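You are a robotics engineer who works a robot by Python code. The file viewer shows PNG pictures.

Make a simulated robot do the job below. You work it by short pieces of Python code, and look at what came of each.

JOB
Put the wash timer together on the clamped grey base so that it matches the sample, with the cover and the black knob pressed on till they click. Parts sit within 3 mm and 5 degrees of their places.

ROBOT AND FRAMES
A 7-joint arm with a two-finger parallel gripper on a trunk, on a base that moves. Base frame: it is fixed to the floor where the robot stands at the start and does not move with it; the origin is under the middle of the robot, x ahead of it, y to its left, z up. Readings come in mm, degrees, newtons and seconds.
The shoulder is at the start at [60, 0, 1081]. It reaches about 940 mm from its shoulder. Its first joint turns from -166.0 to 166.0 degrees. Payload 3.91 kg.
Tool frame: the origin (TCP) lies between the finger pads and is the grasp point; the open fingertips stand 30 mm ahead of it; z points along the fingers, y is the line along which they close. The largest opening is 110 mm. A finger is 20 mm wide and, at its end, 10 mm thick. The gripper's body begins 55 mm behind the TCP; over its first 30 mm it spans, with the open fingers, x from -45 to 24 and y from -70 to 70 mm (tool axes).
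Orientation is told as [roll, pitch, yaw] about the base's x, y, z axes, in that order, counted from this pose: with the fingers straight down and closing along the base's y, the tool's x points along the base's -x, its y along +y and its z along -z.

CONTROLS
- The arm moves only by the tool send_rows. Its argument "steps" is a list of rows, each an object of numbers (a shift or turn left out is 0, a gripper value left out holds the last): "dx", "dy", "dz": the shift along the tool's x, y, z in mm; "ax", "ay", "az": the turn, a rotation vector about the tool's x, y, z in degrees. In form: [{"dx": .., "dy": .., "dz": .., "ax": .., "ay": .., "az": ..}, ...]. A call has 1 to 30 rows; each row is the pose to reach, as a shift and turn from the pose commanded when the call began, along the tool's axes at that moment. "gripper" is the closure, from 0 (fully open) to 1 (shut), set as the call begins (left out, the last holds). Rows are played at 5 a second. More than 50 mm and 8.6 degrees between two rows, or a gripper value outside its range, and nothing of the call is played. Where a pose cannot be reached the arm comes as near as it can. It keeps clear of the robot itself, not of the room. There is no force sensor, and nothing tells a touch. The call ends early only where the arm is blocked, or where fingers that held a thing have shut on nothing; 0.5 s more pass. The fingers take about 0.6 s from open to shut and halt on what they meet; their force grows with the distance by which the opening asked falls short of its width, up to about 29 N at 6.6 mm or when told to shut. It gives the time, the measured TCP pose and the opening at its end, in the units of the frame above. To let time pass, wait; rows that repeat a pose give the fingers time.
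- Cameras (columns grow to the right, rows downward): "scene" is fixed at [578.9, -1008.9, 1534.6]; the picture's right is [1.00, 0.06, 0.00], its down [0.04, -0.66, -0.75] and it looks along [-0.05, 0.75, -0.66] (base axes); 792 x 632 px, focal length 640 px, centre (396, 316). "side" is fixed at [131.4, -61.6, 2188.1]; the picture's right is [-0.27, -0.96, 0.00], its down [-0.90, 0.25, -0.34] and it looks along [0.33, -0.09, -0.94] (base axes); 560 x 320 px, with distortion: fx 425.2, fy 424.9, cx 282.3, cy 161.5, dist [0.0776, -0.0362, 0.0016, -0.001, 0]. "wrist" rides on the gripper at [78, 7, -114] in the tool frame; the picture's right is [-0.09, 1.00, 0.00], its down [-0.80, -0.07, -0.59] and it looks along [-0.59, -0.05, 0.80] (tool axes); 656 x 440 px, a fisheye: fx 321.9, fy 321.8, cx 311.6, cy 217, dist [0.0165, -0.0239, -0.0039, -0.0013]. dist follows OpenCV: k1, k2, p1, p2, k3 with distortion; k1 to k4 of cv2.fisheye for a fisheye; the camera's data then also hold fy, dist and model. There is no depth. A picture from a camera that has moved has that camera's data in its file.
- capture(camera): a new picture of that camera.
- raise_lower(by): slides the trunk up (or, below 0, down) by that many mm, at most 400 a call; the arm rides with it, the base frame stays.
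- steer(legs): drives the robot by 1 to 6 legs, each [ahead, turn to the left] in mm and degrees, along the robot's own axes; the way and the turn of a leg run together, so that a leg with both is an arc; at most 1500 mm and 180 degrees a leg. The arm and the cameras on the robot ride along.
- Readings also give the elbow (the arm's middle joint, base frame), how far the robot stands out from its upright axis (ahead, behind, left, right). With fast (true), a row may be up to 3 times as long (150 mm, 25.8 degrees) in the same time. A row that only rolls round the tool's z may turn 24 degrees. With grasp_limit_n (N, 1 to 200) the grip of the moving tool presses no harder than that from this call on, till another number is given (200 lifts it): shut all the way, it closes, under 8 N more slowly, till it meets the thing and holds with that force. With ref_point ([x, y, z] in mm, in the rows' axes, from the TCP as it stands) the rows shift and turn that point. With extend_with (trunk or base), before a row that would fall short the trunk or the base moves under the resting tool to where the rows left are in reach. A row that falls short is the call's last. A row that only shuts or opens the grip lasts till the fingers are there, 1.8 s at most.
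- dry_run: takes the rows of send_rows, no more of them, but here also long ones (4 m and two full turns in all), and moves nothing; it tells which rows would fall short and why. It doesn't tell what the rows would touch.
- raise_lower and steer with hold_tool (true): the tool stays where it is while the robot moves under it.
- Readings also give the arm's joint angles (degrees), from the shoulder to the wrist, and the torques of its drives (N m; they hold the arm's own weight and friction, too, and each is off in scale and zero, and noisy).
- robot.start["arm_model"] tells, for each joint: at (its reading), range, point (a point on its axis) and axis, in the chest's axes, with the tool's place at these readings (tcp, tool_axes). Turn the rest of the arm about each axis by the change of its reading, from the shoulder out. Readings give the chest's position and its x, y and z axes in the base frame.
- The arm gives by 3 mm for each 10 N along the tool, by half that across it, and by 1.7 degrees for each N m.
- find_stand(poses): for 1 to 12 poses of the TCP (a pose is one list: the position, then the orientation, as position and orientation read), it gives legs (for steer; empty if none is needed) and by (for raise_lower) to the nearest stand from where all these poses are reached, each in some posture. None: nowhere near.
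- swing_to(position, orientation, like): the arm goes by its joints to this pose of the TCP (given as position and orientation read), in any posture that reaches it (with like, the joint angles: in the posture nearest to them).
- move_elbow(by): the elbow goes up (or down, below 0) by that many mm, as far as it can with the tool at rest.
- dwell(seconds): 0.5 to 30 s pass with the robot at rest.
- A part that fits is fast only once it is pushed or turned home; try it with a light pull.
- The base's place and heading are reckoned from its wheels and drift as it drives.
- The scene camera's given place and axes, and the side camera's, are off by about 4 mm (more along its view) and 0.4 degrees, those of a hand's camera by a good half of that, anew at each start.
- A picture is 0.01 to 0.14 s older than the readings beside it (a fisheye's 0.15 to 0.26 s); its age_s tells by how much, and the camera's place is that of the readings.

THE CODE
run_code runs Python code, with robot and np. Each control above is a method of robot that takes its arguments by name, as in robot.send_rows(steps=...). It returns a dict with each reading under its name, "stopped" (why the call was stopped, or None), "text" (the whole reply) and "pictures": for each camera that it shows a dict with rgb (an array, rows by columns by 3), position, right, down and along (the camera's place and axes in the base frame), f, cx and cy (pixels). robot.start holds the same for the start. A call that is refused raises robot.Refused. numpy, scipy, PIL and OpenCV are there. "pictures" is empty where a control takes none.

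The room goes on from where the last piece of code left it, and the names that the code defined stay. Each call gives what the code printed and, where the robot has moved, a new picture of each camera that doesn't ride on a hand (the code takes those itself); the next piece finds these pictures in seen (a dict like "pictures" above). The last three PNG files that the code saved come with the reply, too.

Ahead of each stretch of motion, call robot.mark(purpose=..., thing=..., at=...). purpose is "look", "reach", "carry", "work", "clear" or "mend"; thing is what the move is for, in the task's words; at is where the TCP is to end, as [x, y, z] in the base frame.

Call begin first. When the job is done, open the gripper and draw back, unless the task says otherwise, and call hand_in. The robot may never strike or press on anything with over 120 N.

Request:
begin()

```text
The code runs in /workdir/runs/start0.
t: 0.0
position: [253.5, -240.7, 1121.4]
orientation: [0.1, 0.0, -0.1]
opening: 109.9
joint angles: [11.5, -10.1, -35.5, 127.0, -6.7, 61.4, -43.3]
joint torques: [-0.44, -3.09, 1.76, -8.29, -0.1, 0.08, 0.08]
elbow: [21.5, -14.9, 1461.6]
trunk travel left (down, up): [-526.0, 84.0]
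robot x, y, heading: [1.8, -1.1, 0.2]
stands out: [310.0, 250.0, 258.0, 311.0]
chest position: [-0.0, -0.5, 1080.9]
chest axes: [[1.0, 0.0, 0.0], [0.0, 1.0, 0.0], [0.0, 0.0, 1.0]]
at 0 s; pictures: scene, side
```

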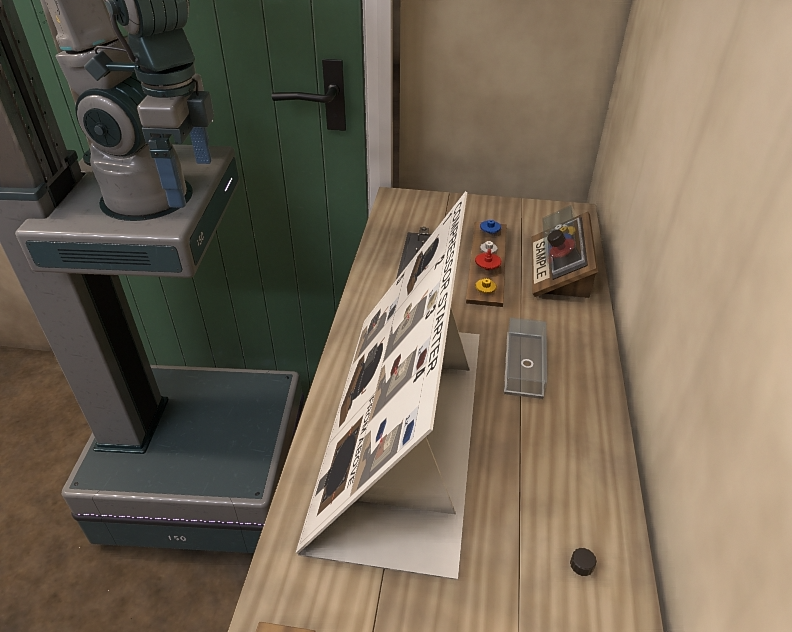

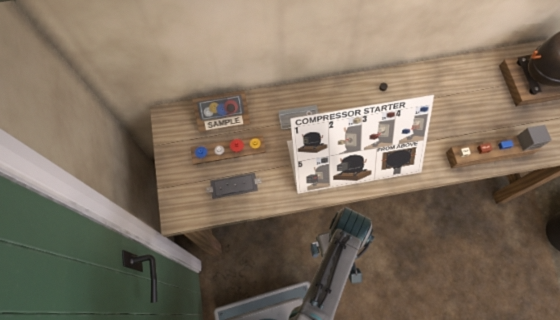

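```python
from PIL import Image
import cv2
print(robot.start.keys())
for k,v in robot.start.items():
    if k not in('pictures',): print(k,v)
for n,p in robot.start['pictures'].items():
    print(n,{k:v for k,v in p.items() if k!='rgb'})
def crop(p,x0,y0,x1,y1,s,name):
    im=Image.fromarray(p['rgb']).crop((x0,y0,x1,y1)).resize(((x1-x0)*s,(y1-y0)*s),Image.BICUBIC); im.save(name)
S=robot.start['pictures']
crop(S['scene'],380,180,620,420,5,'a.png')
crop(S['side'],170,70,330,220,7,'b.png')
w=robot.capture(camera='wrist')
print(w['text'])
p=w['pictures']['wrist']; print({k:v for k,v in p.items() if k!='rgb'})
Image.fromarray(p['rgb']).save('c.png')
```

```text
dict_keys(['stopped', 'text', 't', 'position', 'orientation', 'opening', 'joint angles', 'joint torques', 'elbow', 'trunk travel left (down, up)', 'robot x, y, heading', 'stands out', 'chest position', 'chest axes', 'pictures', 'arm_model'])
stopped None
text t: 0.0
position: [253.5, -240.7, 1121.4]
orientation: [0.1, 0.0, -0.1]
opening: 109.9
joint angles: [11.5, -10.1, -35.5, 127.0, -6.7, 61.4, -43.3]
joint torques: [-0.44, -3.09, 1.76, -8.29, -0.1, 0.08, 0.08]
elbow: [21.5, -14.9, 1461.6]
trunk travel left (down, up): [-526.0, 84.0]
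robot x, y, heading: [1.8, -1.1, 0.2]
stands out: [310.0, 250.0, 258.0, 311.0]
chest position: [-0.0, -0.5, 1080.9]
chest axes: [[1.0, 0.0, 0.0], [0.0, 1.0, 0.0], [0.0, 0.0, 1.0]]
t 0.0
position [253.5, -240.7, 1121.4]
orientation [0.1, 0.0, -0.1]
opening 109.9
joint angles [11.5, -10.1, -35.5, 127.0, -6.7, 61.4, -43.3]
joint torques [-0.44, -3.09, 1.76, -8.29, -0.1, 0.08, 0.08]
elbow [21.5, -14.9, 1461.6]
trunk travel left (down, up) [-526.0, 84.0]
robot x, y, heading [1.8, -1.1, 0.2]
stands out [310.0, 250.0, 258.0, 311.0]
chest position [-0.0, -0.5, 1080.9]
chest axes [[1.0, 0.0, 0.0], [0.0, 1.0, 0.0], [0.0, 0.0, 1.0]]
arm_model {'at': [11.47, -10.12, -35.47, 127.01, -6.67, 61.43, -43.3], 'range': [[-164.0, 164.0], [-84.0, 118.0], [-147.0, 147.0], [2.0, 147.0], [-164.0, 164.0], [-115.0, 115.0], [-172.0, 172.0]], 'point': [[60.0, 0.0, -159.9], [60.0, 0.0, 0.1], [40.4, 4.0, 112.3], [19.9, -14.3, 379.6], [101.5, -97.2, 359.0], [253.6, -240.6, 245.1], [253.6, -240.6, 175.1]], 'axis': [[0.0, 0.0, -1.0], [0.1988, 0.98, 0.0], [-0.1722, 0.0349, 0.9844], [0.7217, 0.6846, 0.102], [0.639, -0.6024, -0.4783], [0.686, 0.7276, 0.0], [0.0, 0.0, -1.0]], 'slides': [False, False, False, False, False, False, False], 'tcp': [253.6, -240.6, 40.1], 'tool_axes': [[-1.0, 0.0001, 0.0], [0.0001, 1.0, 0.0], [0.0, 0.0, -1.0]]}
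scene {'position': array([  578.9, -1008.9,  1534.6]), 'right': array([0.9982, 0.0608, 0.    ]), 'down': array([ 0.04  , -0.6578, -0.7521]), 'along': array([-0.0457,  0.7507, -0.659 ]), 'f': 639.5, 'cx': 396.0, 'cy': 316.0, 'age_s': 0.053}
wrist {'position': array([ 177. , -233.4, 1235.2]), 'right': array([ 8.93e-02,  9.96e-01, -1.00e-04]), 'down': array([ 0.8014, -0.0717,  0.5939]), 'along': array([ 0.5915, -0.0531, -0.8046]), 'f': 321.9, 'cx': 311.6, 'cy': 217.0, 'fy': 321.8, 'dist': array([ 0.0165, -0.0239, -0.0039, -0.0013]), 'model': 'fisheye', 'age_s': 0.219}
side {'position': array([ 131.4,  -61.6, 2188.1]), 'right': array([-0.2708, -0.9626,  0.    ]), 'down': array([-0.9046,  0.2544, -0.342 ]), 'along': array([ 0.3293, -0.0926, -0.9397]), 'f': 425.2, 'cx': 282.3, 'cy': 161.5, 'fy': 424.9, 'dist': array([ 0.0776, -0.0362,  0.0016, -0.001 ,  0.    ]), 'model': 'radial', 'age_s': 0.088}
taken
{'position': array([ 177. , -233.4, 1235.2]), 'right': array([ 8.93e-02,  9.96e-01, -1.00e-04]), 'down': array([ 0.8014, -0.0717,  0.5939]), 'along': array([ 0.5915, -0.0531, -0.8046]), 'f': 321.9, 'cx': 311.6, 'cy': 217.0, 'fy': 321.8, 'dist': array([ 0.0165, -0.0239, -0.0039, -0.0013]), 'model': 'fisheye', 'age_s': 0.219}
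at 0 s; pictures: a.png, b.png, c.png
```

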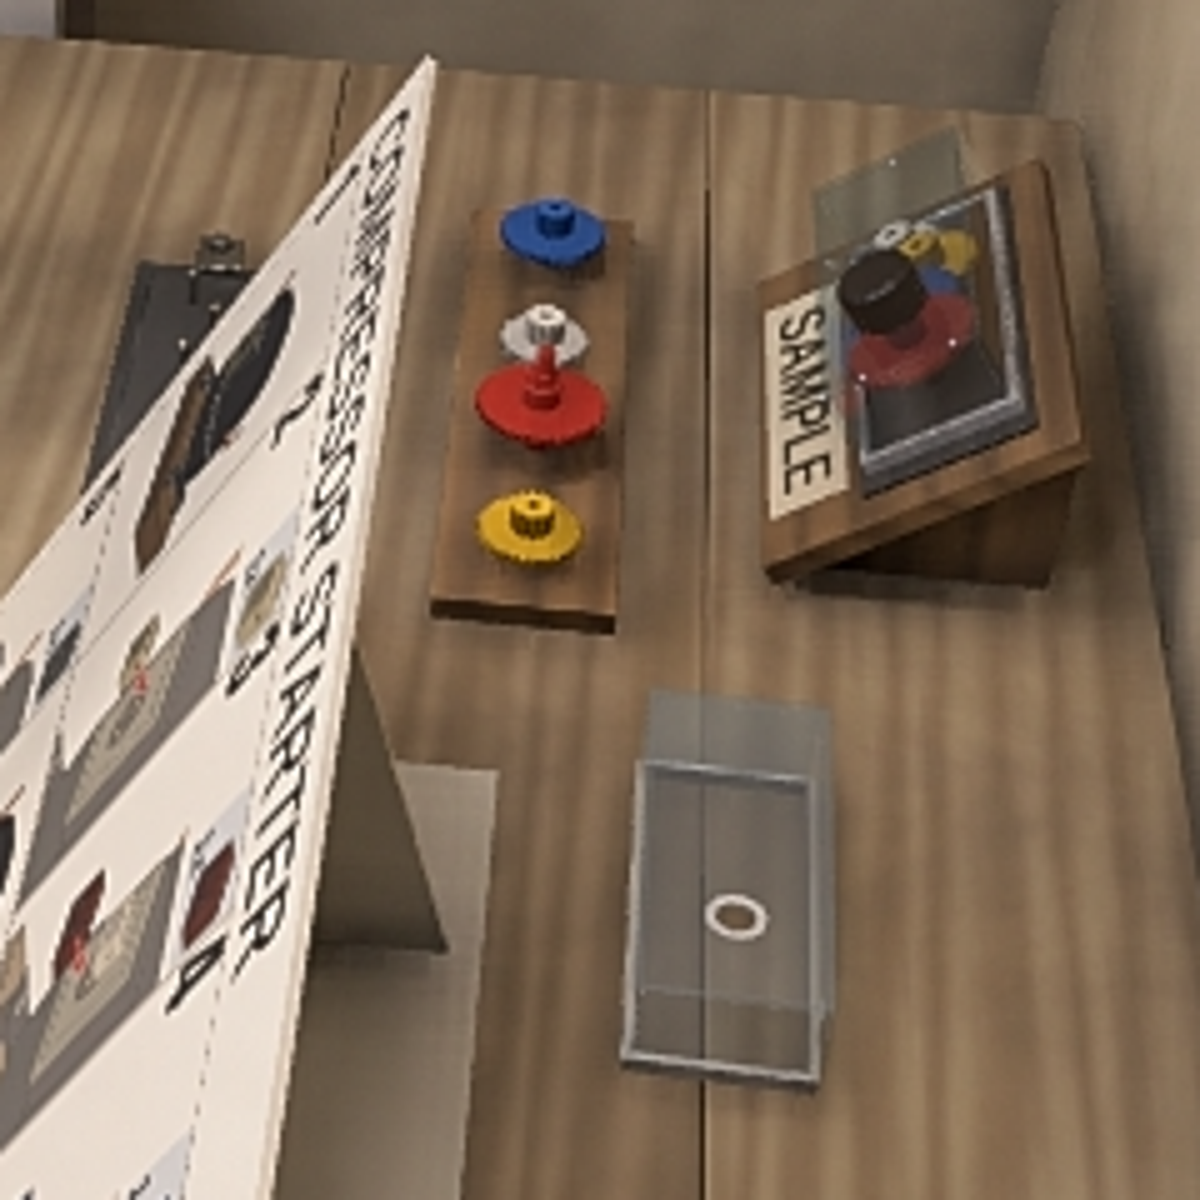

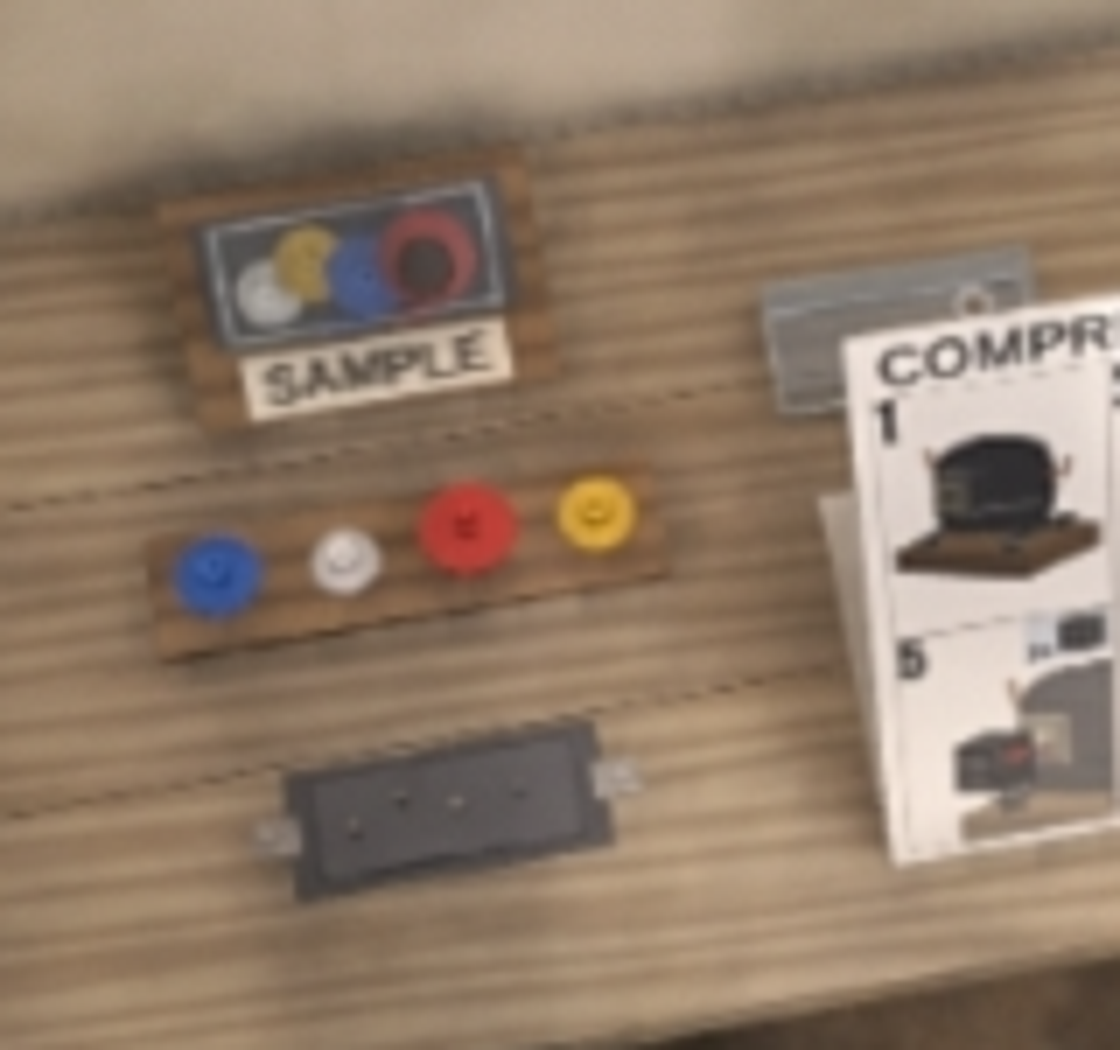

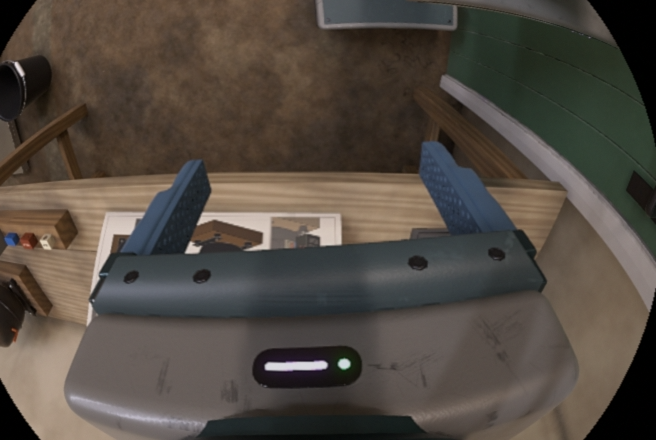

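```python
from scipy.spatial.transform import Rotation as Rot
from scipy.optimize import least_squares
def camR(p): 
    R=np.array([p['right'],p['down'],p['along']],float)
    u,s,vt=np.linalg.svd(R); return u@vt
def Kof(p): return np.array([[p['f'],0,p['cx']],[0,p.get('fy',p['f']),p['cy']],[0,0,1.]])
def ray(p,uv):
    pt=np.array(uv,float).reshape(1,1,2)
    if p.get('model')=='fisheye': n=cv2.fisheye.undistortPoints(pt,Kof(p),np.array(p['dist']))
    elif 'dist' in p: n=cv2.undistortPoints(pt,Kof(p),np.array(p['dist']))
    else: n=cv2.undistortPoints(pt,Kof(p),None)
    d=camR(p).T@np.array([*n.ravel(),1.]); return np.array(p['position'],float),d/np.linalg.norm(d)
def proj(p,X):
    X=np.atleast_2d(np.array(X,float)); c=(X-p['position'])@camR(p).T
    c=c.reshape(-1,1,3); z=np.zeros(3)
    if p.get('model')=='fisheye': uv=cv2.fisheye.projectPoints(c,z,z,Kof(p),np.array(p['dist']))[0]
    else: uv=cv2.projectPoints(c,z,z,Kof(p),np.array(p.get('dist',np.zeros(5))))[0]
    return uv.reshape(-1,2)
def onz(p,uv,z):
    o,d=ray(p,uv); return o+d*(z-o[2])/d[2]
def tri(*obs):
    A=np.zeros((3,3));b=np.zeros(3); rs=[ray(p,uv) for p,uv in obs]
    for o,d in rs:
        M=np.eye(3)-np.outer(d,d);A+=M;b+=M@o
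    X=np.linalg.solve(A,b)
    return X.round(1),[round(float(np.linalg.norm(np.cross(X-o,d))),1) for o,d in rs]
sc,sd=S['scene'],S['side']
A=lambda x,y:(380+x/5-.5,180+y/5-.5)
B=lambda x,y:(170+x/7-.5,70+y/7-.5)
for n,a,b in [('blue',(555,207),(217,570)),('white',(545,312),(345,558)),('red',(542,402),(467,528)),('yellow',(533,503),(596,510)),
 ('board top',(432,57),(843,342)),('sample label near right',(773,520),(514,378)),('base corner',(138,263),(297,903)),('rack corner',(432,600),(670,572)),('cover hole',(737,916),(973,303)),('mat corner',(497,772),(820,497)),('clamp',(220,243),(272,835))]:
    print(n,tri((sc,A(*a)),(sd,B(*b))))
print('knob',tri((sc,(583,558)),(sd,(383,86))))
print('table far-left front corner',tri((sc,(379,187)),(sd,(161,235))))
print('board top right',tri((sc,(432,432)),(sd,(433,95))))
print('board bottom right',tri((sc,(298,550)),(sd,(420,176))))
crop(S['scene'],540,520,620,600,10,'a.png')
crop(S['side'],260,60,460,200,6,'b.png')
```

```text
blue (array([703.2,  59.9, 855.4]), [5.5, 5.5])
white (array([6.969e+02, 3.000e-01, 8.466e+02]), [5.1, 5.1])
red (array([693.8, -60.3, 849.4]), [6.3, 6.3])
yellow (array([ 686.7, -122.5,  850.6]), [5.2, 5.2])
board top (array([ 632.6, -227.5, 1085.8]), [5.3, 5.3])
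sample label near right (array([ 774.7, -101.6,  831.1]), [5.6, 5.6])
base corner (array([541.6,  61.1, 822. ]), [6.1, 6.1])
rack corner (array([ 653.5, -150.4,  828.6]), [6.1, 6.1])
cover hole (array([ 738.1, -329.3,  859.9]), [6.6, 6.6])
mat corner (array([ 673.4, -232.6,  824.6]), [6.2, 6.2])
clamp (array([574.2,  64.6, 830.7]), [6.4, 6.4])
knob (array([ 778.6, -622.1,  836.6]), [6.3, 6.3])
table far-left front corner (array([470.3, 242.9, 816.9]), [5.7, 5.7])
board top right (array([ 593.1, -647.6, 1084.5]), [4.5, 4.5])
board bottom right (array([ 437. , -626.9,  820.8]), [1.4, 1.4])
at 0 s; pictures: a.png, b.png
```

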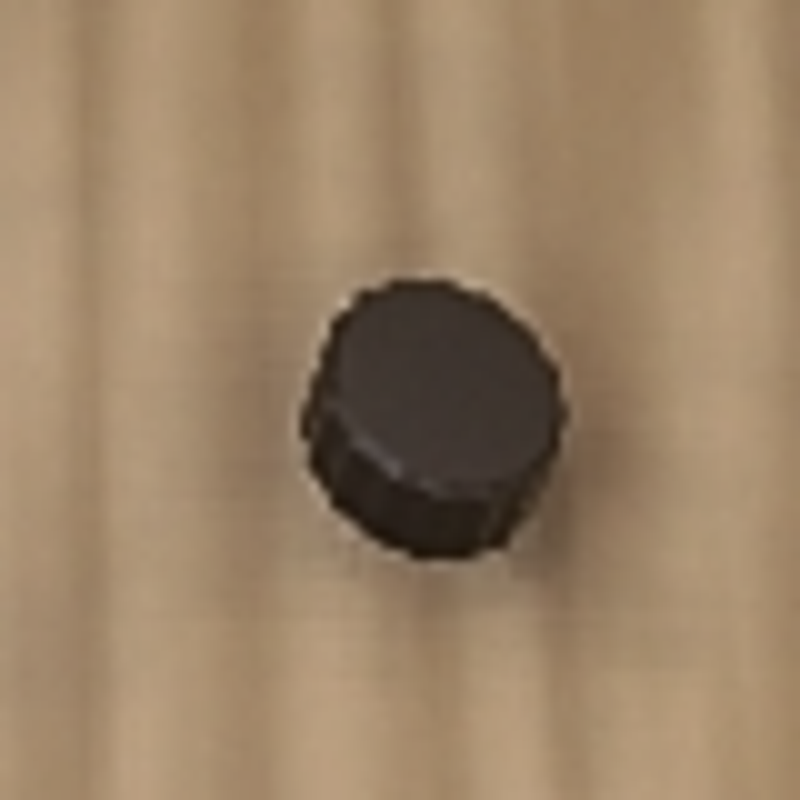

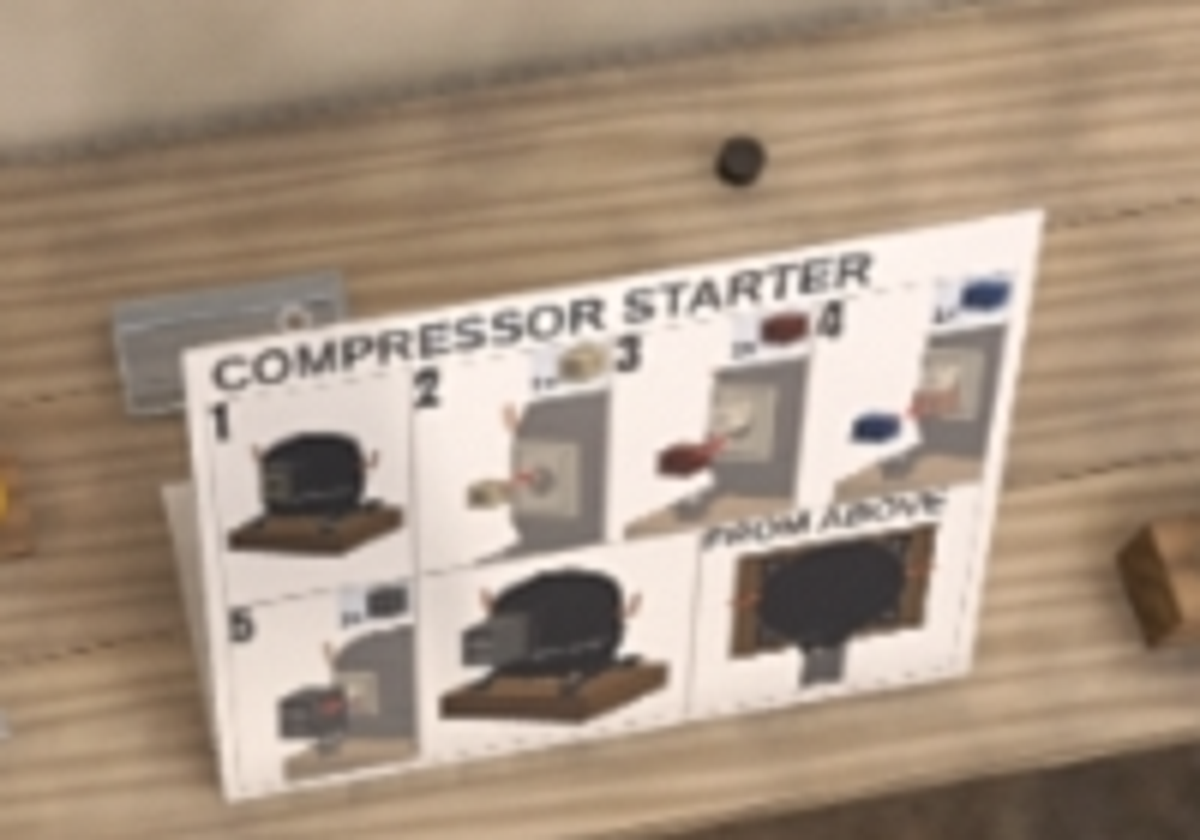

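```python
print('door foot scene',[onz(sc,uv,0).round() for uv in [(165,362),(300,372)]])
print('door foot side',[onz(sd,uv,0).round() for uv in [(201,272),(205,315)]])
w0=S['wrist']
print('door foot wrist',[onz(w0,uv,0).round() for uv in [(447,72),(457,35)]])
print('leg foot wrist',[onz(w0,uv,0).round() for uv in [(415,92),(85,105)]])
print('table front',[onz(sc,uv,817).round() for uv in [(379,187),(300,418),(229,630)]])
print('table back',[onz(sc,uv,817).round() for uv in [(596,204),(630,410),(664,630)]])
print('wall',[onz(sd,uv,817).round() for uv in [(150,104),(300,80),(500,48)]])
print('base corners',[onz(sc,uv,z).round() for z in (200,250,300) for uv in [(297,373),(268,504),(63,490)]])
Image.fromarray(sd['rgb']).resize((1680,960),Image.BICUBIC).save('a.png')
crop(sc,0,0,330,330,4,'b.png')
for poses in ([[779,-622,860,0,0,0]],[[779,-622,860,0,0,0],[703,60,880,0,0,0],[570,-20,850,0,0,0]],[[740,-290,870,0,0,85],[703,60,880,0,0,0],[570,-20,850,0,0,0]]):
    r=robot.find_stand(poses=poses); print(r['text'])
```

```text
door foot scene [array([-289.,  458.,    0.]), array([172., 439.,  -0.])]
door foot side [array([445., 269.,   0.]), array([246., 290.,   0.])]
door foot wrist [array([423., 282.,   0.]), array([267., 321.,   0.])]
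leg foot wrist [array([508., 148.,   0.]), array([  358., -1291.,     0.])]
table front [array([465., 238., 817.]), array([ 405., -422.,  817.]), array([ 379., -721.,  817.])]
table back [array([932., 195., 817.]), array([ 882., -378.,  817.]), array([ 853., -693.,  817.])]
wall [array([951., 199., 817.]), array([ 902., -346.,  817.]), array([  826., -1099.,   817.])]
base corners [array([217., 246., 200.]), array([ 224., -182.,  200.]), array([-278., -174.,  200.]), array([231., 199., 250.]), array([ 238., -213.,  250.]), array([-246., -206.,  250.]), array([244., 152., 300.]), array([ 251., -244.,  300.]), array([-214., -237.,  300.])]
legs: [[0.0, -45.0], [424.3, 0.0], [0.0, 45.0]]
by: -200.0
legs: [[0.0, -45.0], [424.3, 0.0], [0.0, 45.0]]
by: -200.0
legs: [[0.0, -26.6], [167.7, 0.0], [0.0, 26.6]]
by: 0.0
at 0 s; pictures: scene, side, a.png, b.png
```

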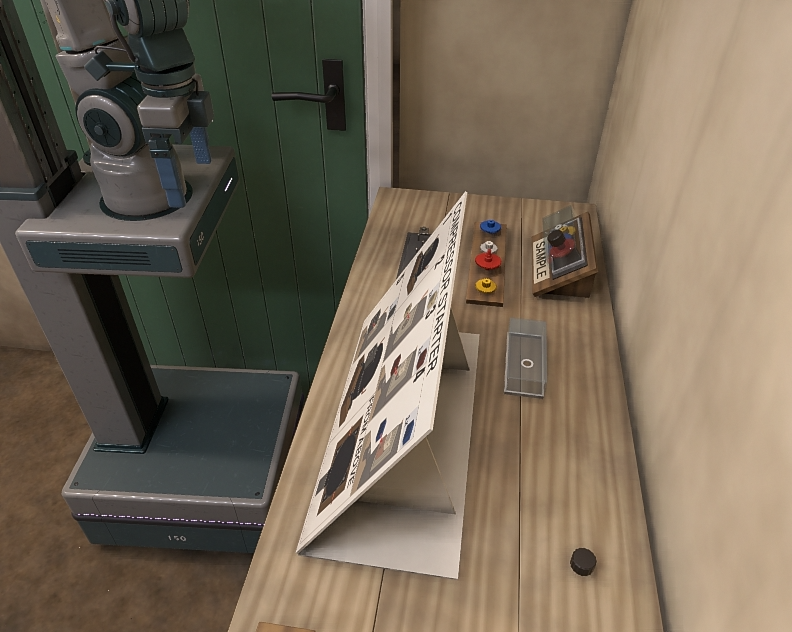

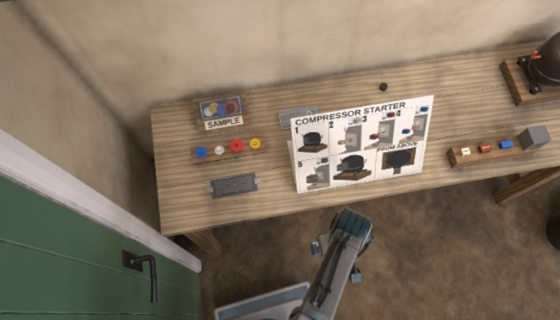

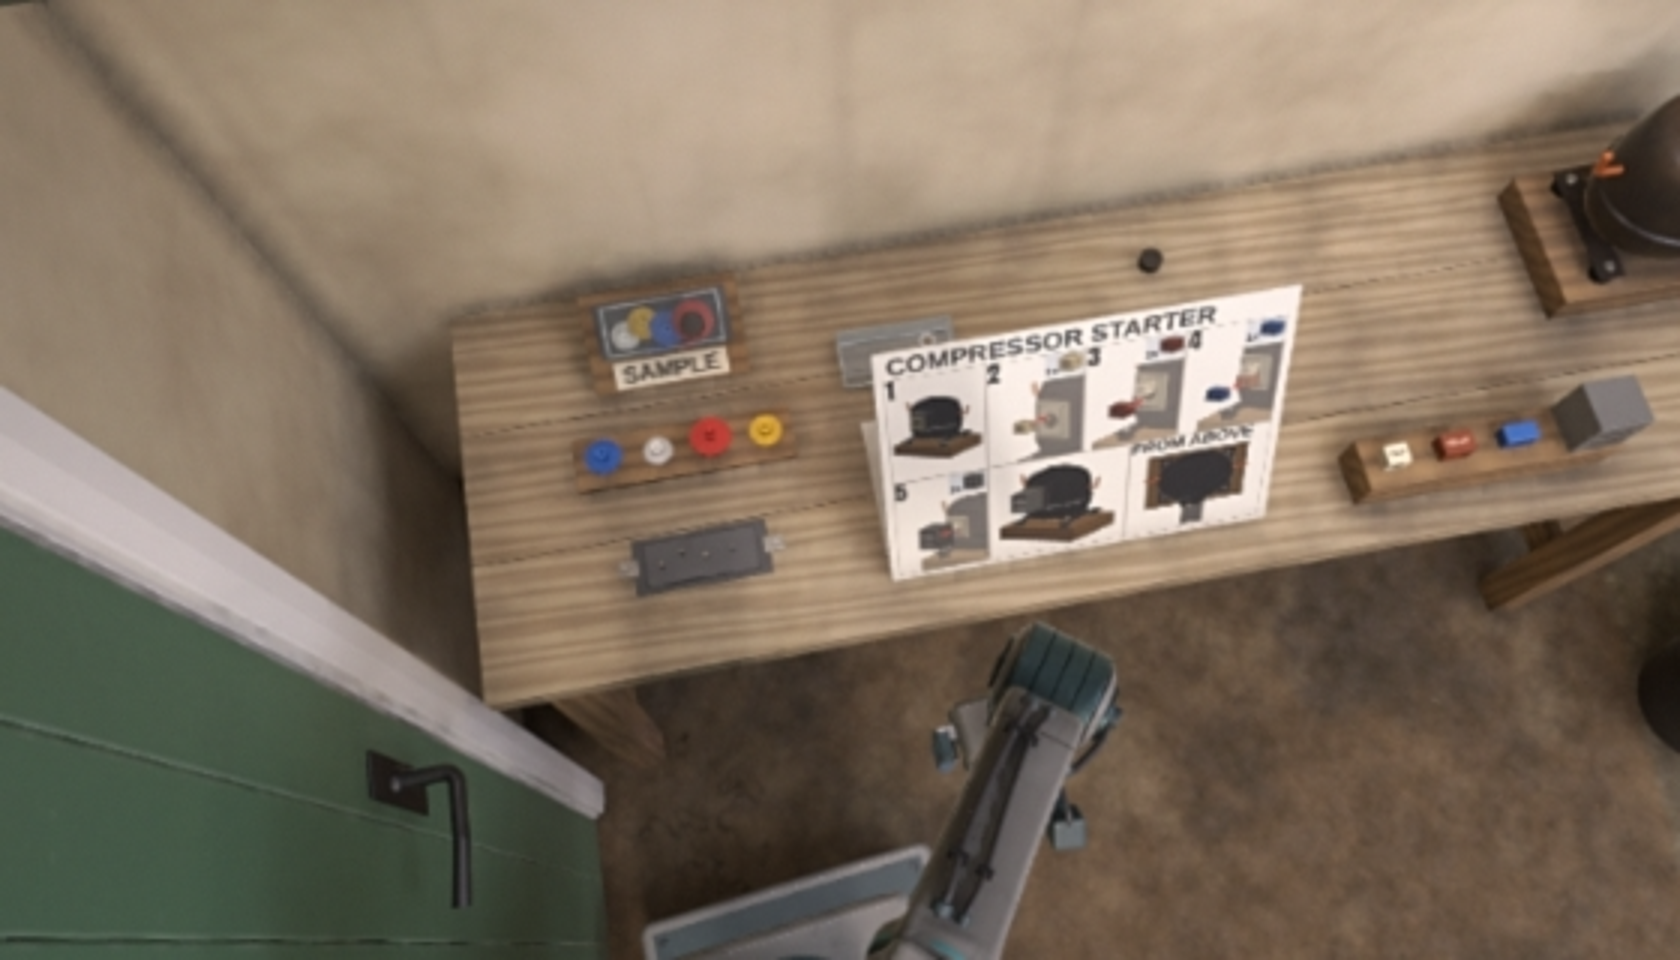

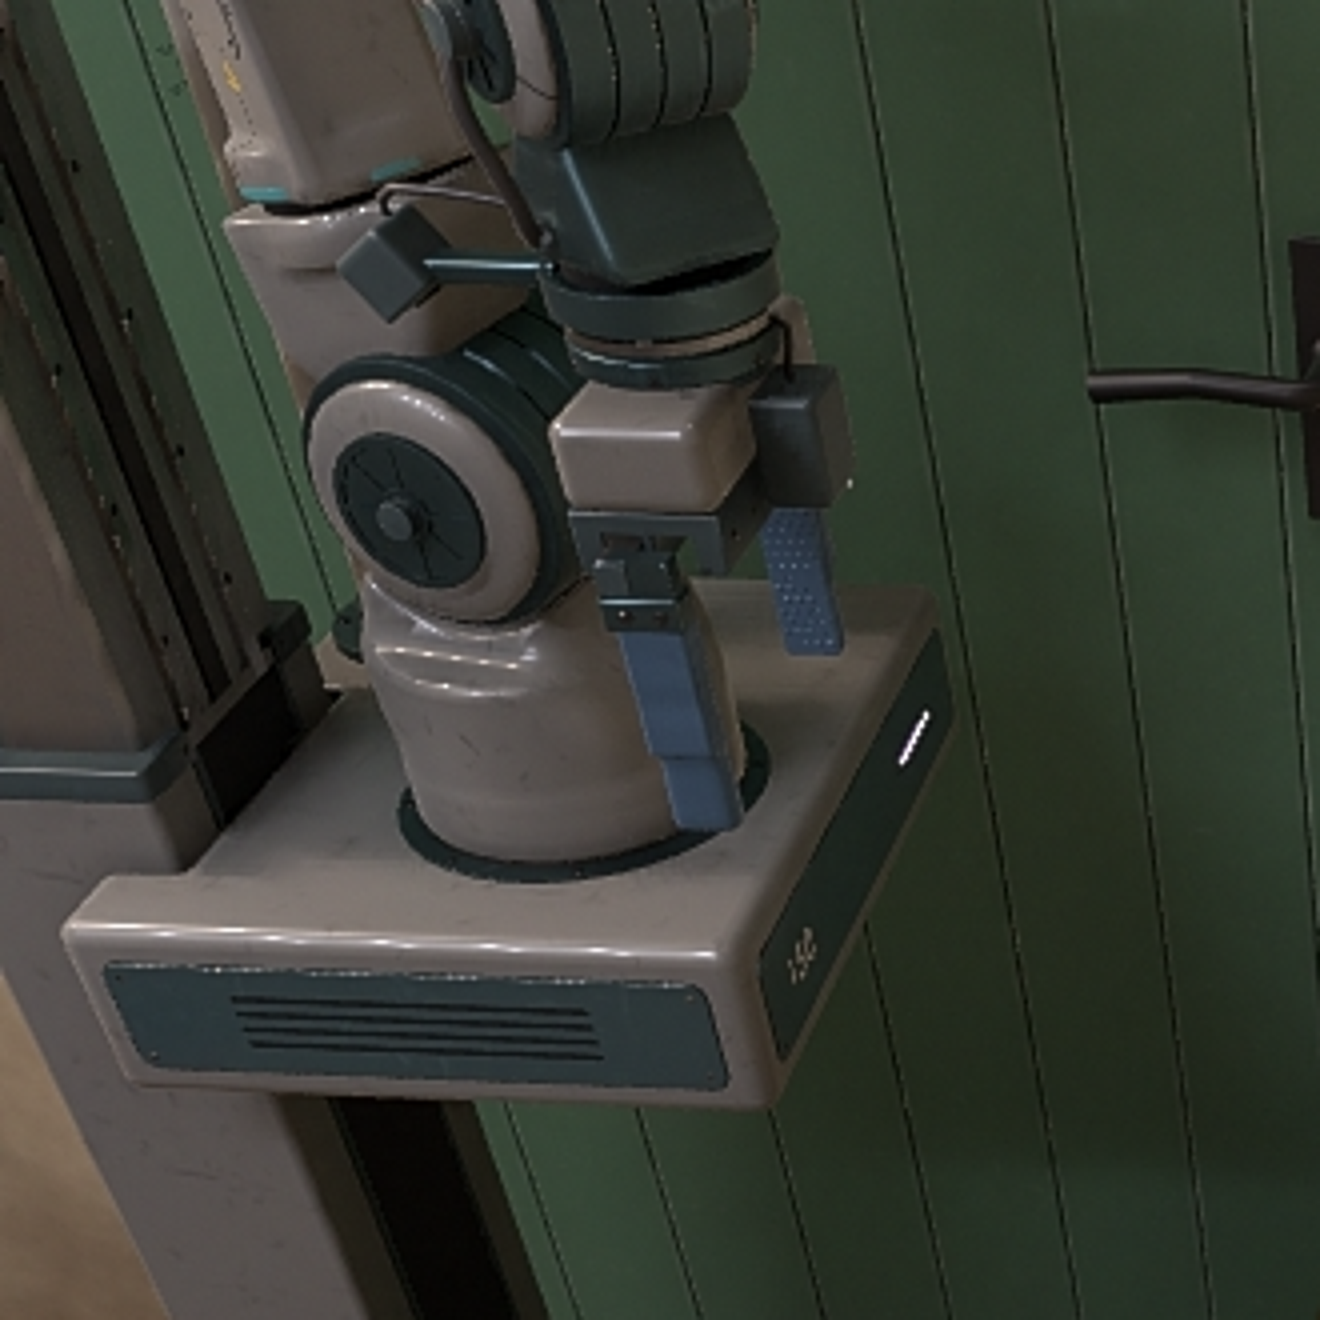

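```python
print('base FL',tri((sd,(215,308)),(w0,(457,30)),(sc,(298,372))))
print('base FR',tri((sd,(308.5,281.5)),(w0,(319,28)),(sc,(268,504))))
print('platform',[onz(sc,uv,921).round() for uv in [(234,147),(190,240),(16,232)]])
print('door handle',tri((sd,(154,301)),(sc,(273,97))),tri((sd,(131,261)),(sc,(333,95))))
print('strut feet',[onz(sc,uv,819).round() for uv in [(469,370),(455,514),(479,334),(458,578)]])
print('cover foot',[onz(sc,A(*uv),817).round() for uv in [(622,1068),(818,1093),(637,775),(825,790)]])
print('base plate',[onz(sd,B(*uv),822).round() for uv in [(297,903),(285,775),(592,717),(614,842)]])
def sim(legs):
    x=y=h=0
    for a,t in legs:
        for i in range(100):
            h+=np.radians(t)/200; x+=a/100*np.cos(h); y+=a/100*np.sin(h); h+=np.radians(t)/200
    return np.round([x,y,np.degrees(h),x+60*np.cos(h),y+60*np.sin(h)])
print(sim([[200,-70],[180,0]]),sim([[200,-72],[190,0]]))
```

```text
base FL (array([237.8, 203.1, 254.3]), [9.8, 6.5, 5.1])
base FR (array([ 235.9, -213.7,  248.8]), [6.4, 8.3, 2.0])
platform [array([167., 203., 921.]), array([ 178., -137.,  921.]), array([-127., -132.,  921.])]
door handle (array([ 257.6,  244.3, 1014.6]), [5.3, 5.3]) (array([ 375. ,  288.9, 1004.5]), [7.1, 7.1])
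strut feet [array([ 650., -314.,  819.]), array([ 626., -565.,  819.]), array([ 668., -230.,  819.]), array([ 629., -648.,  819.])]
cover foot [array([ 701., -356.,  817.]), array([ 758., -363.,  817.]), array([ 714., -227.,  817.]), array([ 775., -230.,  817.])]
base plate [array([548.,  63., 822.]), array([611.,  55., 822.]), array([600., -94., 822.]), array([536., -89., 822.])]
[ 215. -277.  -70.  236. -333.] [ 210. -291.  -72.  229. -348.]
at 0 s; pictures: none, as the robot has not moved
```

```python
print(sim([[215,-82],[160,0],[45,75]]))
robot.mark(purpose='reach',thing='wash timer parts (one stand for gears, cover and knob)',at=[420,-585,1185])
r=robot.raise_lower(by=64); print(r['text'])
r=robot.steer(legs=[[215,-82],[160,0],[45,75]]); print(r['text'])
last=r
```

```text
[ 201. -317.   -7.  260. -324.]
t: 1.4
position: [253.3, -240.2, 1184.4]
orientation: [0.1, 0.0, -0.1]
opening: 109.9
joint angles: [11.3, -10.1, -35.7, 127.0, -6.7, 61.4, -43.3]
joint torques: [-0.49, -3.38, 2.11, -8.26, -0.17, 0.16, 0.11]
elbow: [21.1, -11.7, 1524.3]
trunk travel left (down, up): [-590.0, 20.0]
robot x, y, heading: [1.8, -1.1, 0.2]
stands out: [310.0, 250.0, 258.0, 311.0]
chest position: [-0.3, 0.5, 1145.5]
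chest axes: [[1.0, 0.0, 0.0], [0.0, 1.0, -0.0001], [0.0, 0.0001, 1.0]]
t: 9.5
position: [433.8, -586.6, 1185.4]
orientation: [0.0, 0.1, -6.1]
opening: 109.9
joint angles: [11.3, -10.1, -35.7, 127.0, -6.7, 61.4, -43.4]
joint torques: [-0.2, -2.89, 1.63, -8.46, -0.05, 0.0, 0.01]
elbow: [225.7, -334.3, 1524.4]
trunk travel left (down, up): [-590.0, 20.0]
robot x, y, heading: [211.6, -321.0, -6.2]
stands out: [310.0, 250.0, 258.0, 311.0]
chest position: [206.5, -320.8, 1145.3]
chest axes: [[0.9941, -0.1083, 0.0001], [0.1083, 0.9941, 0.0001], [-0.0001, -0.0001, 1.0]]
at 10 s; pictures: scene, side
```

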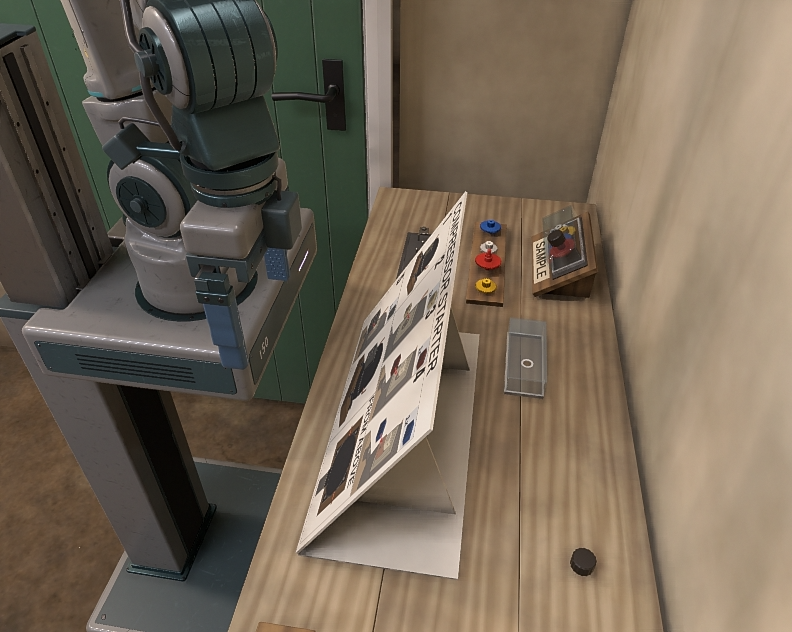

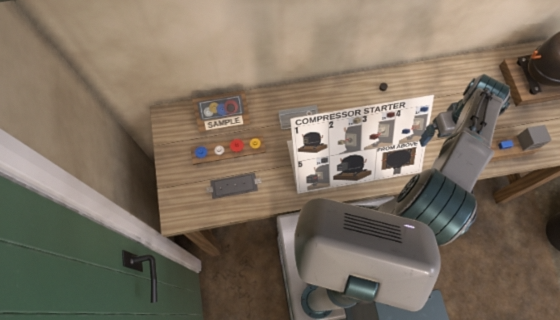

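```python
from scipy.spatial.transform import Slerp
from scipy.interpolate import PchipInterpolator
R0=np.diag([-1.,1,-1])
def Rof(o): return Rot.from_euler('xyz',o,degrees=True).as_matrix()@R0
def Oof(R): return Rot.from_matrix(R@R0.T).as_euler('xyz',degrees=True)
cmd=np.array(list(last['position'])+list(last['orientation']),float)
LOG=[];PICS={}
def rows_of(poses):
    Rc=Rof(cmd[3:]);rows=[]
    for q in poses:
        d=Rc.T@(q[:3]-cmd[:3]);a=Rot.from_matrix(Rc.T@Rof(q[3:])).as_rotvec(degrees=True)
        rows.append(dict(zip(['dx','dy','dz','ax','ay','az'],map(float,[*d,*a]))))
    return rows
def plan(wps,v=42,w=7.5,ease=True):
    P=np.array([cmd]+[np.array(q,float) for q in wps])
    seg=lambda P:np.maximum(np.maximum(np.linalg.norm(np.diff(P[:,:3],axis=0),axis=1)/v,np.linalg.norm(np.diff(P[:,3:],axis=0),axis=1)/w),1e-6)
    t=np.r_[0,np.cumsum(seg(P))]; f=PchipInterpolator(t,P,axis=0)
    tt=np.linspace(0,t[-1],600);Q=f(tt);s=np.r_[0,np.cumsum(seg(Q))]
    n=int(np.ceil(s[-1]+(1.2 if ease else 0)))
    wt=np.ones(n)
    if ease and n>2: wt[0]=.5;wt[-1]=.4
    u=np.cumsum(wt)/wt.sum()*s[-1]
    return f(np.interp(u,s,tt))
def play(poses,show=True,**kw):
    global cmd,last
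    r=robot.send_rows(steps=rows_of(poses),**kw); last=r
    cmd=np.array(poses[-1],float)
    LOG.append((cmd.copy(),{k:v for k,v in r.items() if k!='pictures'}))
    if show or r['stopped']:
        print('cmd',cmd.round(2),'rows',len(poses),'stopped',r['stopped']); 
        print('  ',{k:r[k] for k in ['t','position','orientation','opening','joint angles','joint torques','elbow','chest position']})
    if r['stopped']: print(r['text']); raise RuntimeError('stopped')
    return r
def go(wps,v=42,w=7.5,ease=True,**kw): return play(plan(wps,v,w,ease),**kw)
import time
def snap(name,n=4,save=None,s=2):
    time.sleep(.35)
    rs=[robot.capture(camera='wrist') for i in range(n)]
    p=dict(rs[-1]['pictures']['wrist']); p['rgbf']=np.mean([r['pictures']['wrist']['rgb'].astype(float) for r in rs],0); p['rgb']=p['rgbf'].round().astype(np.uint8)
    p['cmd']=cmd.copy();p['meas']=np.array(list(last['position'])+list(last['orientation']));p['opening']=last['opening']
    PICS[name]=p
    if save: Image.fromarray(p['rgb']).resize((656*s,440*s),Image.BICUBIC).save(save)
    return p
P=plan([[545,-400,1185,0,0,10],[580,-200,1165,0,0,25],[590,-70,1040,0,0,40]])
print(robot.dry_run(steps=rows_of(P))['text'])
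robot.mark(purpose='reach',thing='white gear',at=[697,0,875])
r=play(P); print(r['text'])
p=snap('v1',save='a.png')
```

```text
every row is in reach
cmd [ 590.  -70. 1040.    0.    0.   40.] rows 16 stopped None
   {'t': 13.3, 'position': [590.3, -70.1, 1038.9], 'orientation': [0.0, -0.3, 40.0], 'opening': 109.9, 'joint angles': [-30.4, 19.8, 16.5, 121.7, -8.8, 39.4, 6.6], 'joint torques': [0.3, -10.64, 2.01, -5.94, -0.06, -0.03, 0.0], 'elbow': [411.3, -250.1, 1491.3], 'chest position': [206.5, -320.5, 1145.3]}
t: 13.3
position: [590.3, -70.1, 1038.9]
orientation: [0.0, -0.3, 40.0]
opening: 109.9
joint angles: [-30.4, 19.8, 16.5, 121.7, -8.8, 39.4, 6.6]
joint torques: [0.3, -10.64, 2.01, -5.94, -0.06, -0.03, 0.0]
elbow: [411.3, -250.1, 1491.3]
joints allow a turn about the tool's z of: [230.0, -230.0]
trunk travel left (down, up): [-590.0, 20.0]
robot x, y, heading: [211.6, -321.0, -6.2]
stands out: [411.0, 250.0, 349.0, 258.0]
chest position: [206.5, -320.5, 1145.3]
chest axes: [[0.9941, -0.1083, 0.0001], [0.1083, 0.9941, -0.0002], [-0.0001, 0.0002, 1.0]]
at 13 s; pictures: scene, side, a.png
```

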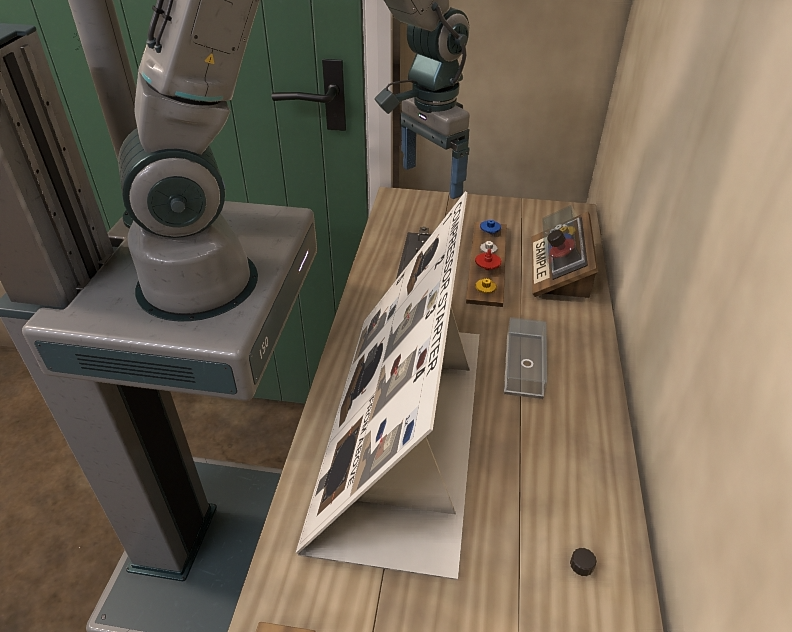

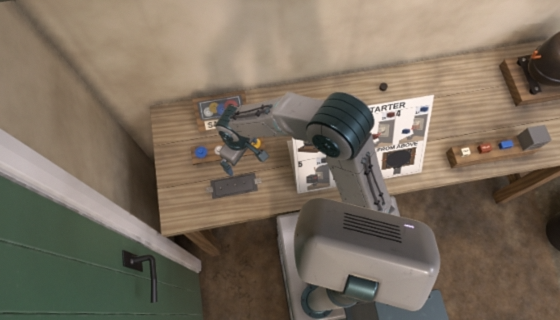

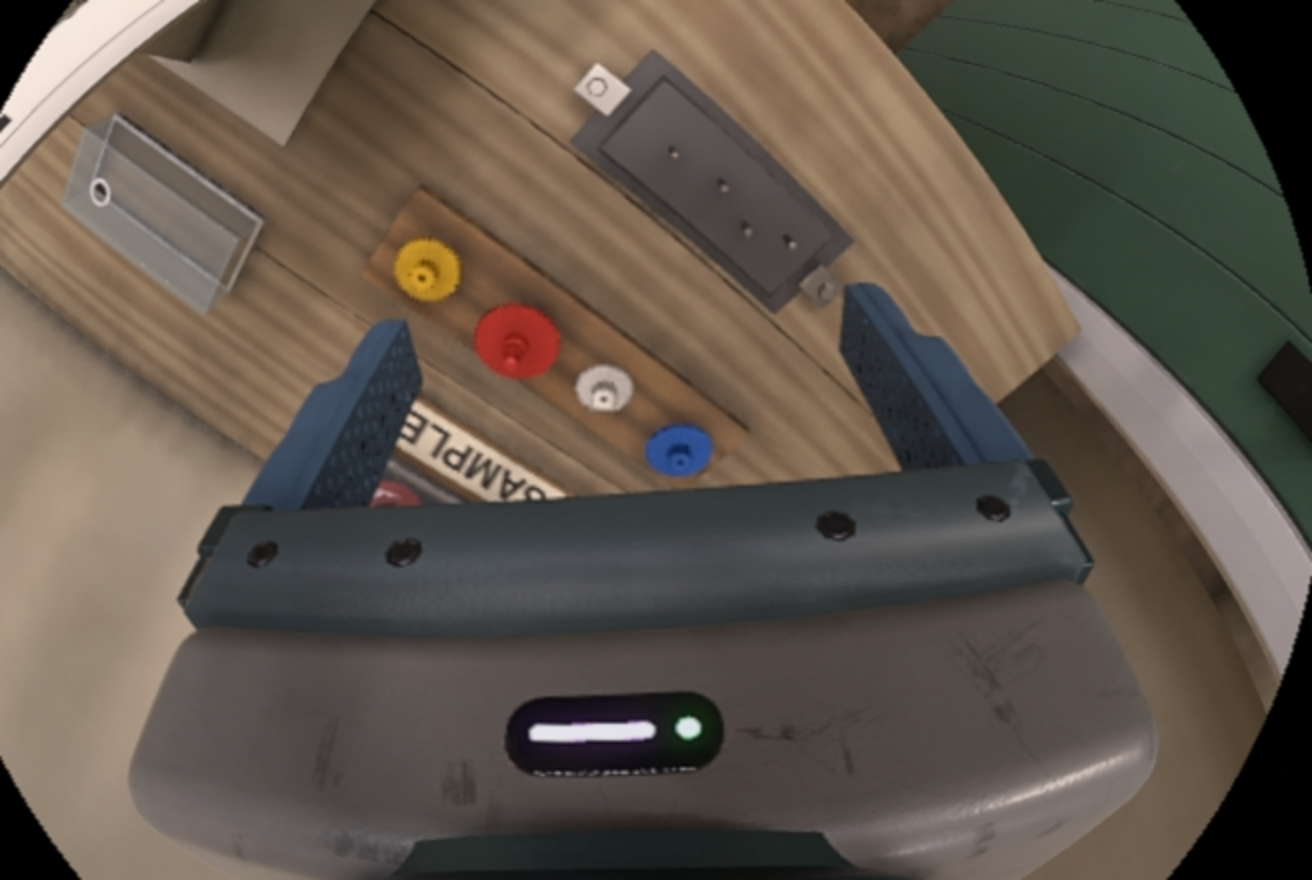

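```python
H=lambda x,y:(x/2-.5,y/2-.5)
for n,uv,z in [('white',(604,398),850),('yellow',(422,277),852),('blue',(681,461),856),('c1',(654,50),822),('c2',(853,240),822),('c3',(776,313),822),('c4',(571,142),822)]:
    print(n,onz(p,H(*uv),z).round(1))
r=go([[605,-20,925,0,0,85]])
p=snap('v2',save='a.png')
```

```text
white [695.8  -9.8 850. ]
yellow [ 685.7 -130.1  852. ]
blue [703.5  50.7 856. ]
c1 [529.  -94.8 822. ]
c2 [544.1  53.4 822. ]
c3 [605.6  48.  822. ]
c4 [ 591.7 -101.4  822. ]
cmd [605. -20. 925.   0.   0.  85.] rows 8 stopped None
   {'t': 15.2, 'position': [606.1, -20.8, 923.6], 'orientation': [-0.1, 0.3, 84.9], 'opening': 109.9, 'joint angles': [-31.9, 39.7, 20.4, 114.8, -26.6, 30.2, -19.9], 'joint torques': [-1.27, -13.68, 3.03, -4.85, -0.13, -0.01, 0.11], 'elbow': [505.7, -197.3, 1413.8], 'chest position': [206.9, -320.6, 1145.3]}
at 15 s; pictures: scene, side, a.png
```

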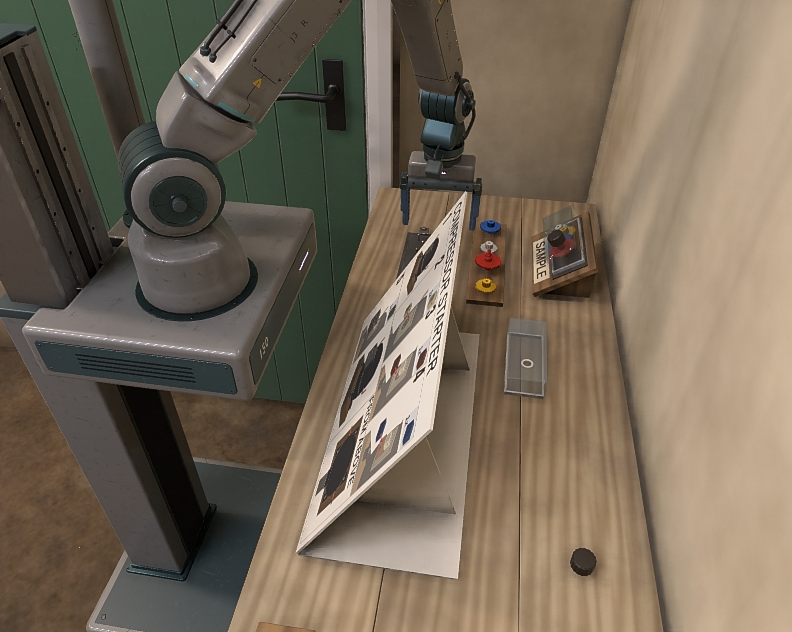

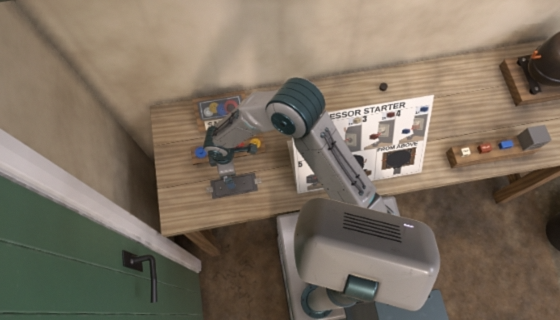

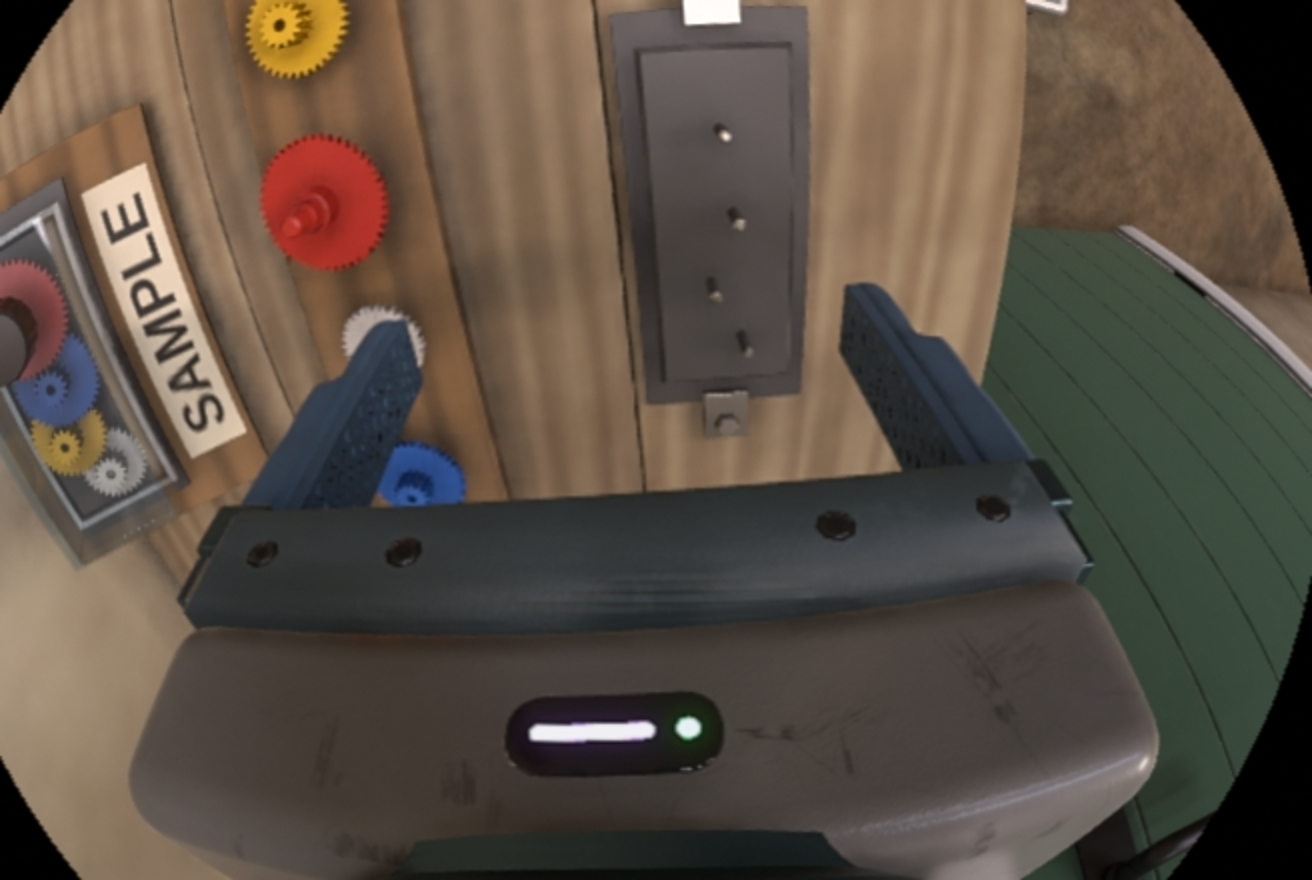

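```python
G=lambda mm:1-mm/110
r=go([[696,-10,912,0,0,85]],gripper=G(36))
p=snap('v3',save='a.png')
crop(p,60,60,240,260,6,'b.png')
crop(PICS['v2'],290,0,420,220,6,'c.png')
```

```text
cmd [696. -10. 912.   0.   0.  85.] rows 4 stopped None
   {'t': 16.4, 'position': [698.1, -11.0, 912.6], 'orientation': [0.0, 0.3, 84.9], 'opening': 36.4, 'joint angles': [-27.1, 48.4, 21.4, 98.2, -26.1, 38.7, -28.4], 'joint torques': [-1.06, -15.73, 3.52, -5.65, -0.16, -0.01, 0.13], 'elbow': [547.3, -202.7, 1373.2], 'chest position': [206.7, -320.4, 1145.3]}
at 16 s; pictures: scene, side, a.png, b.png, c.png
```

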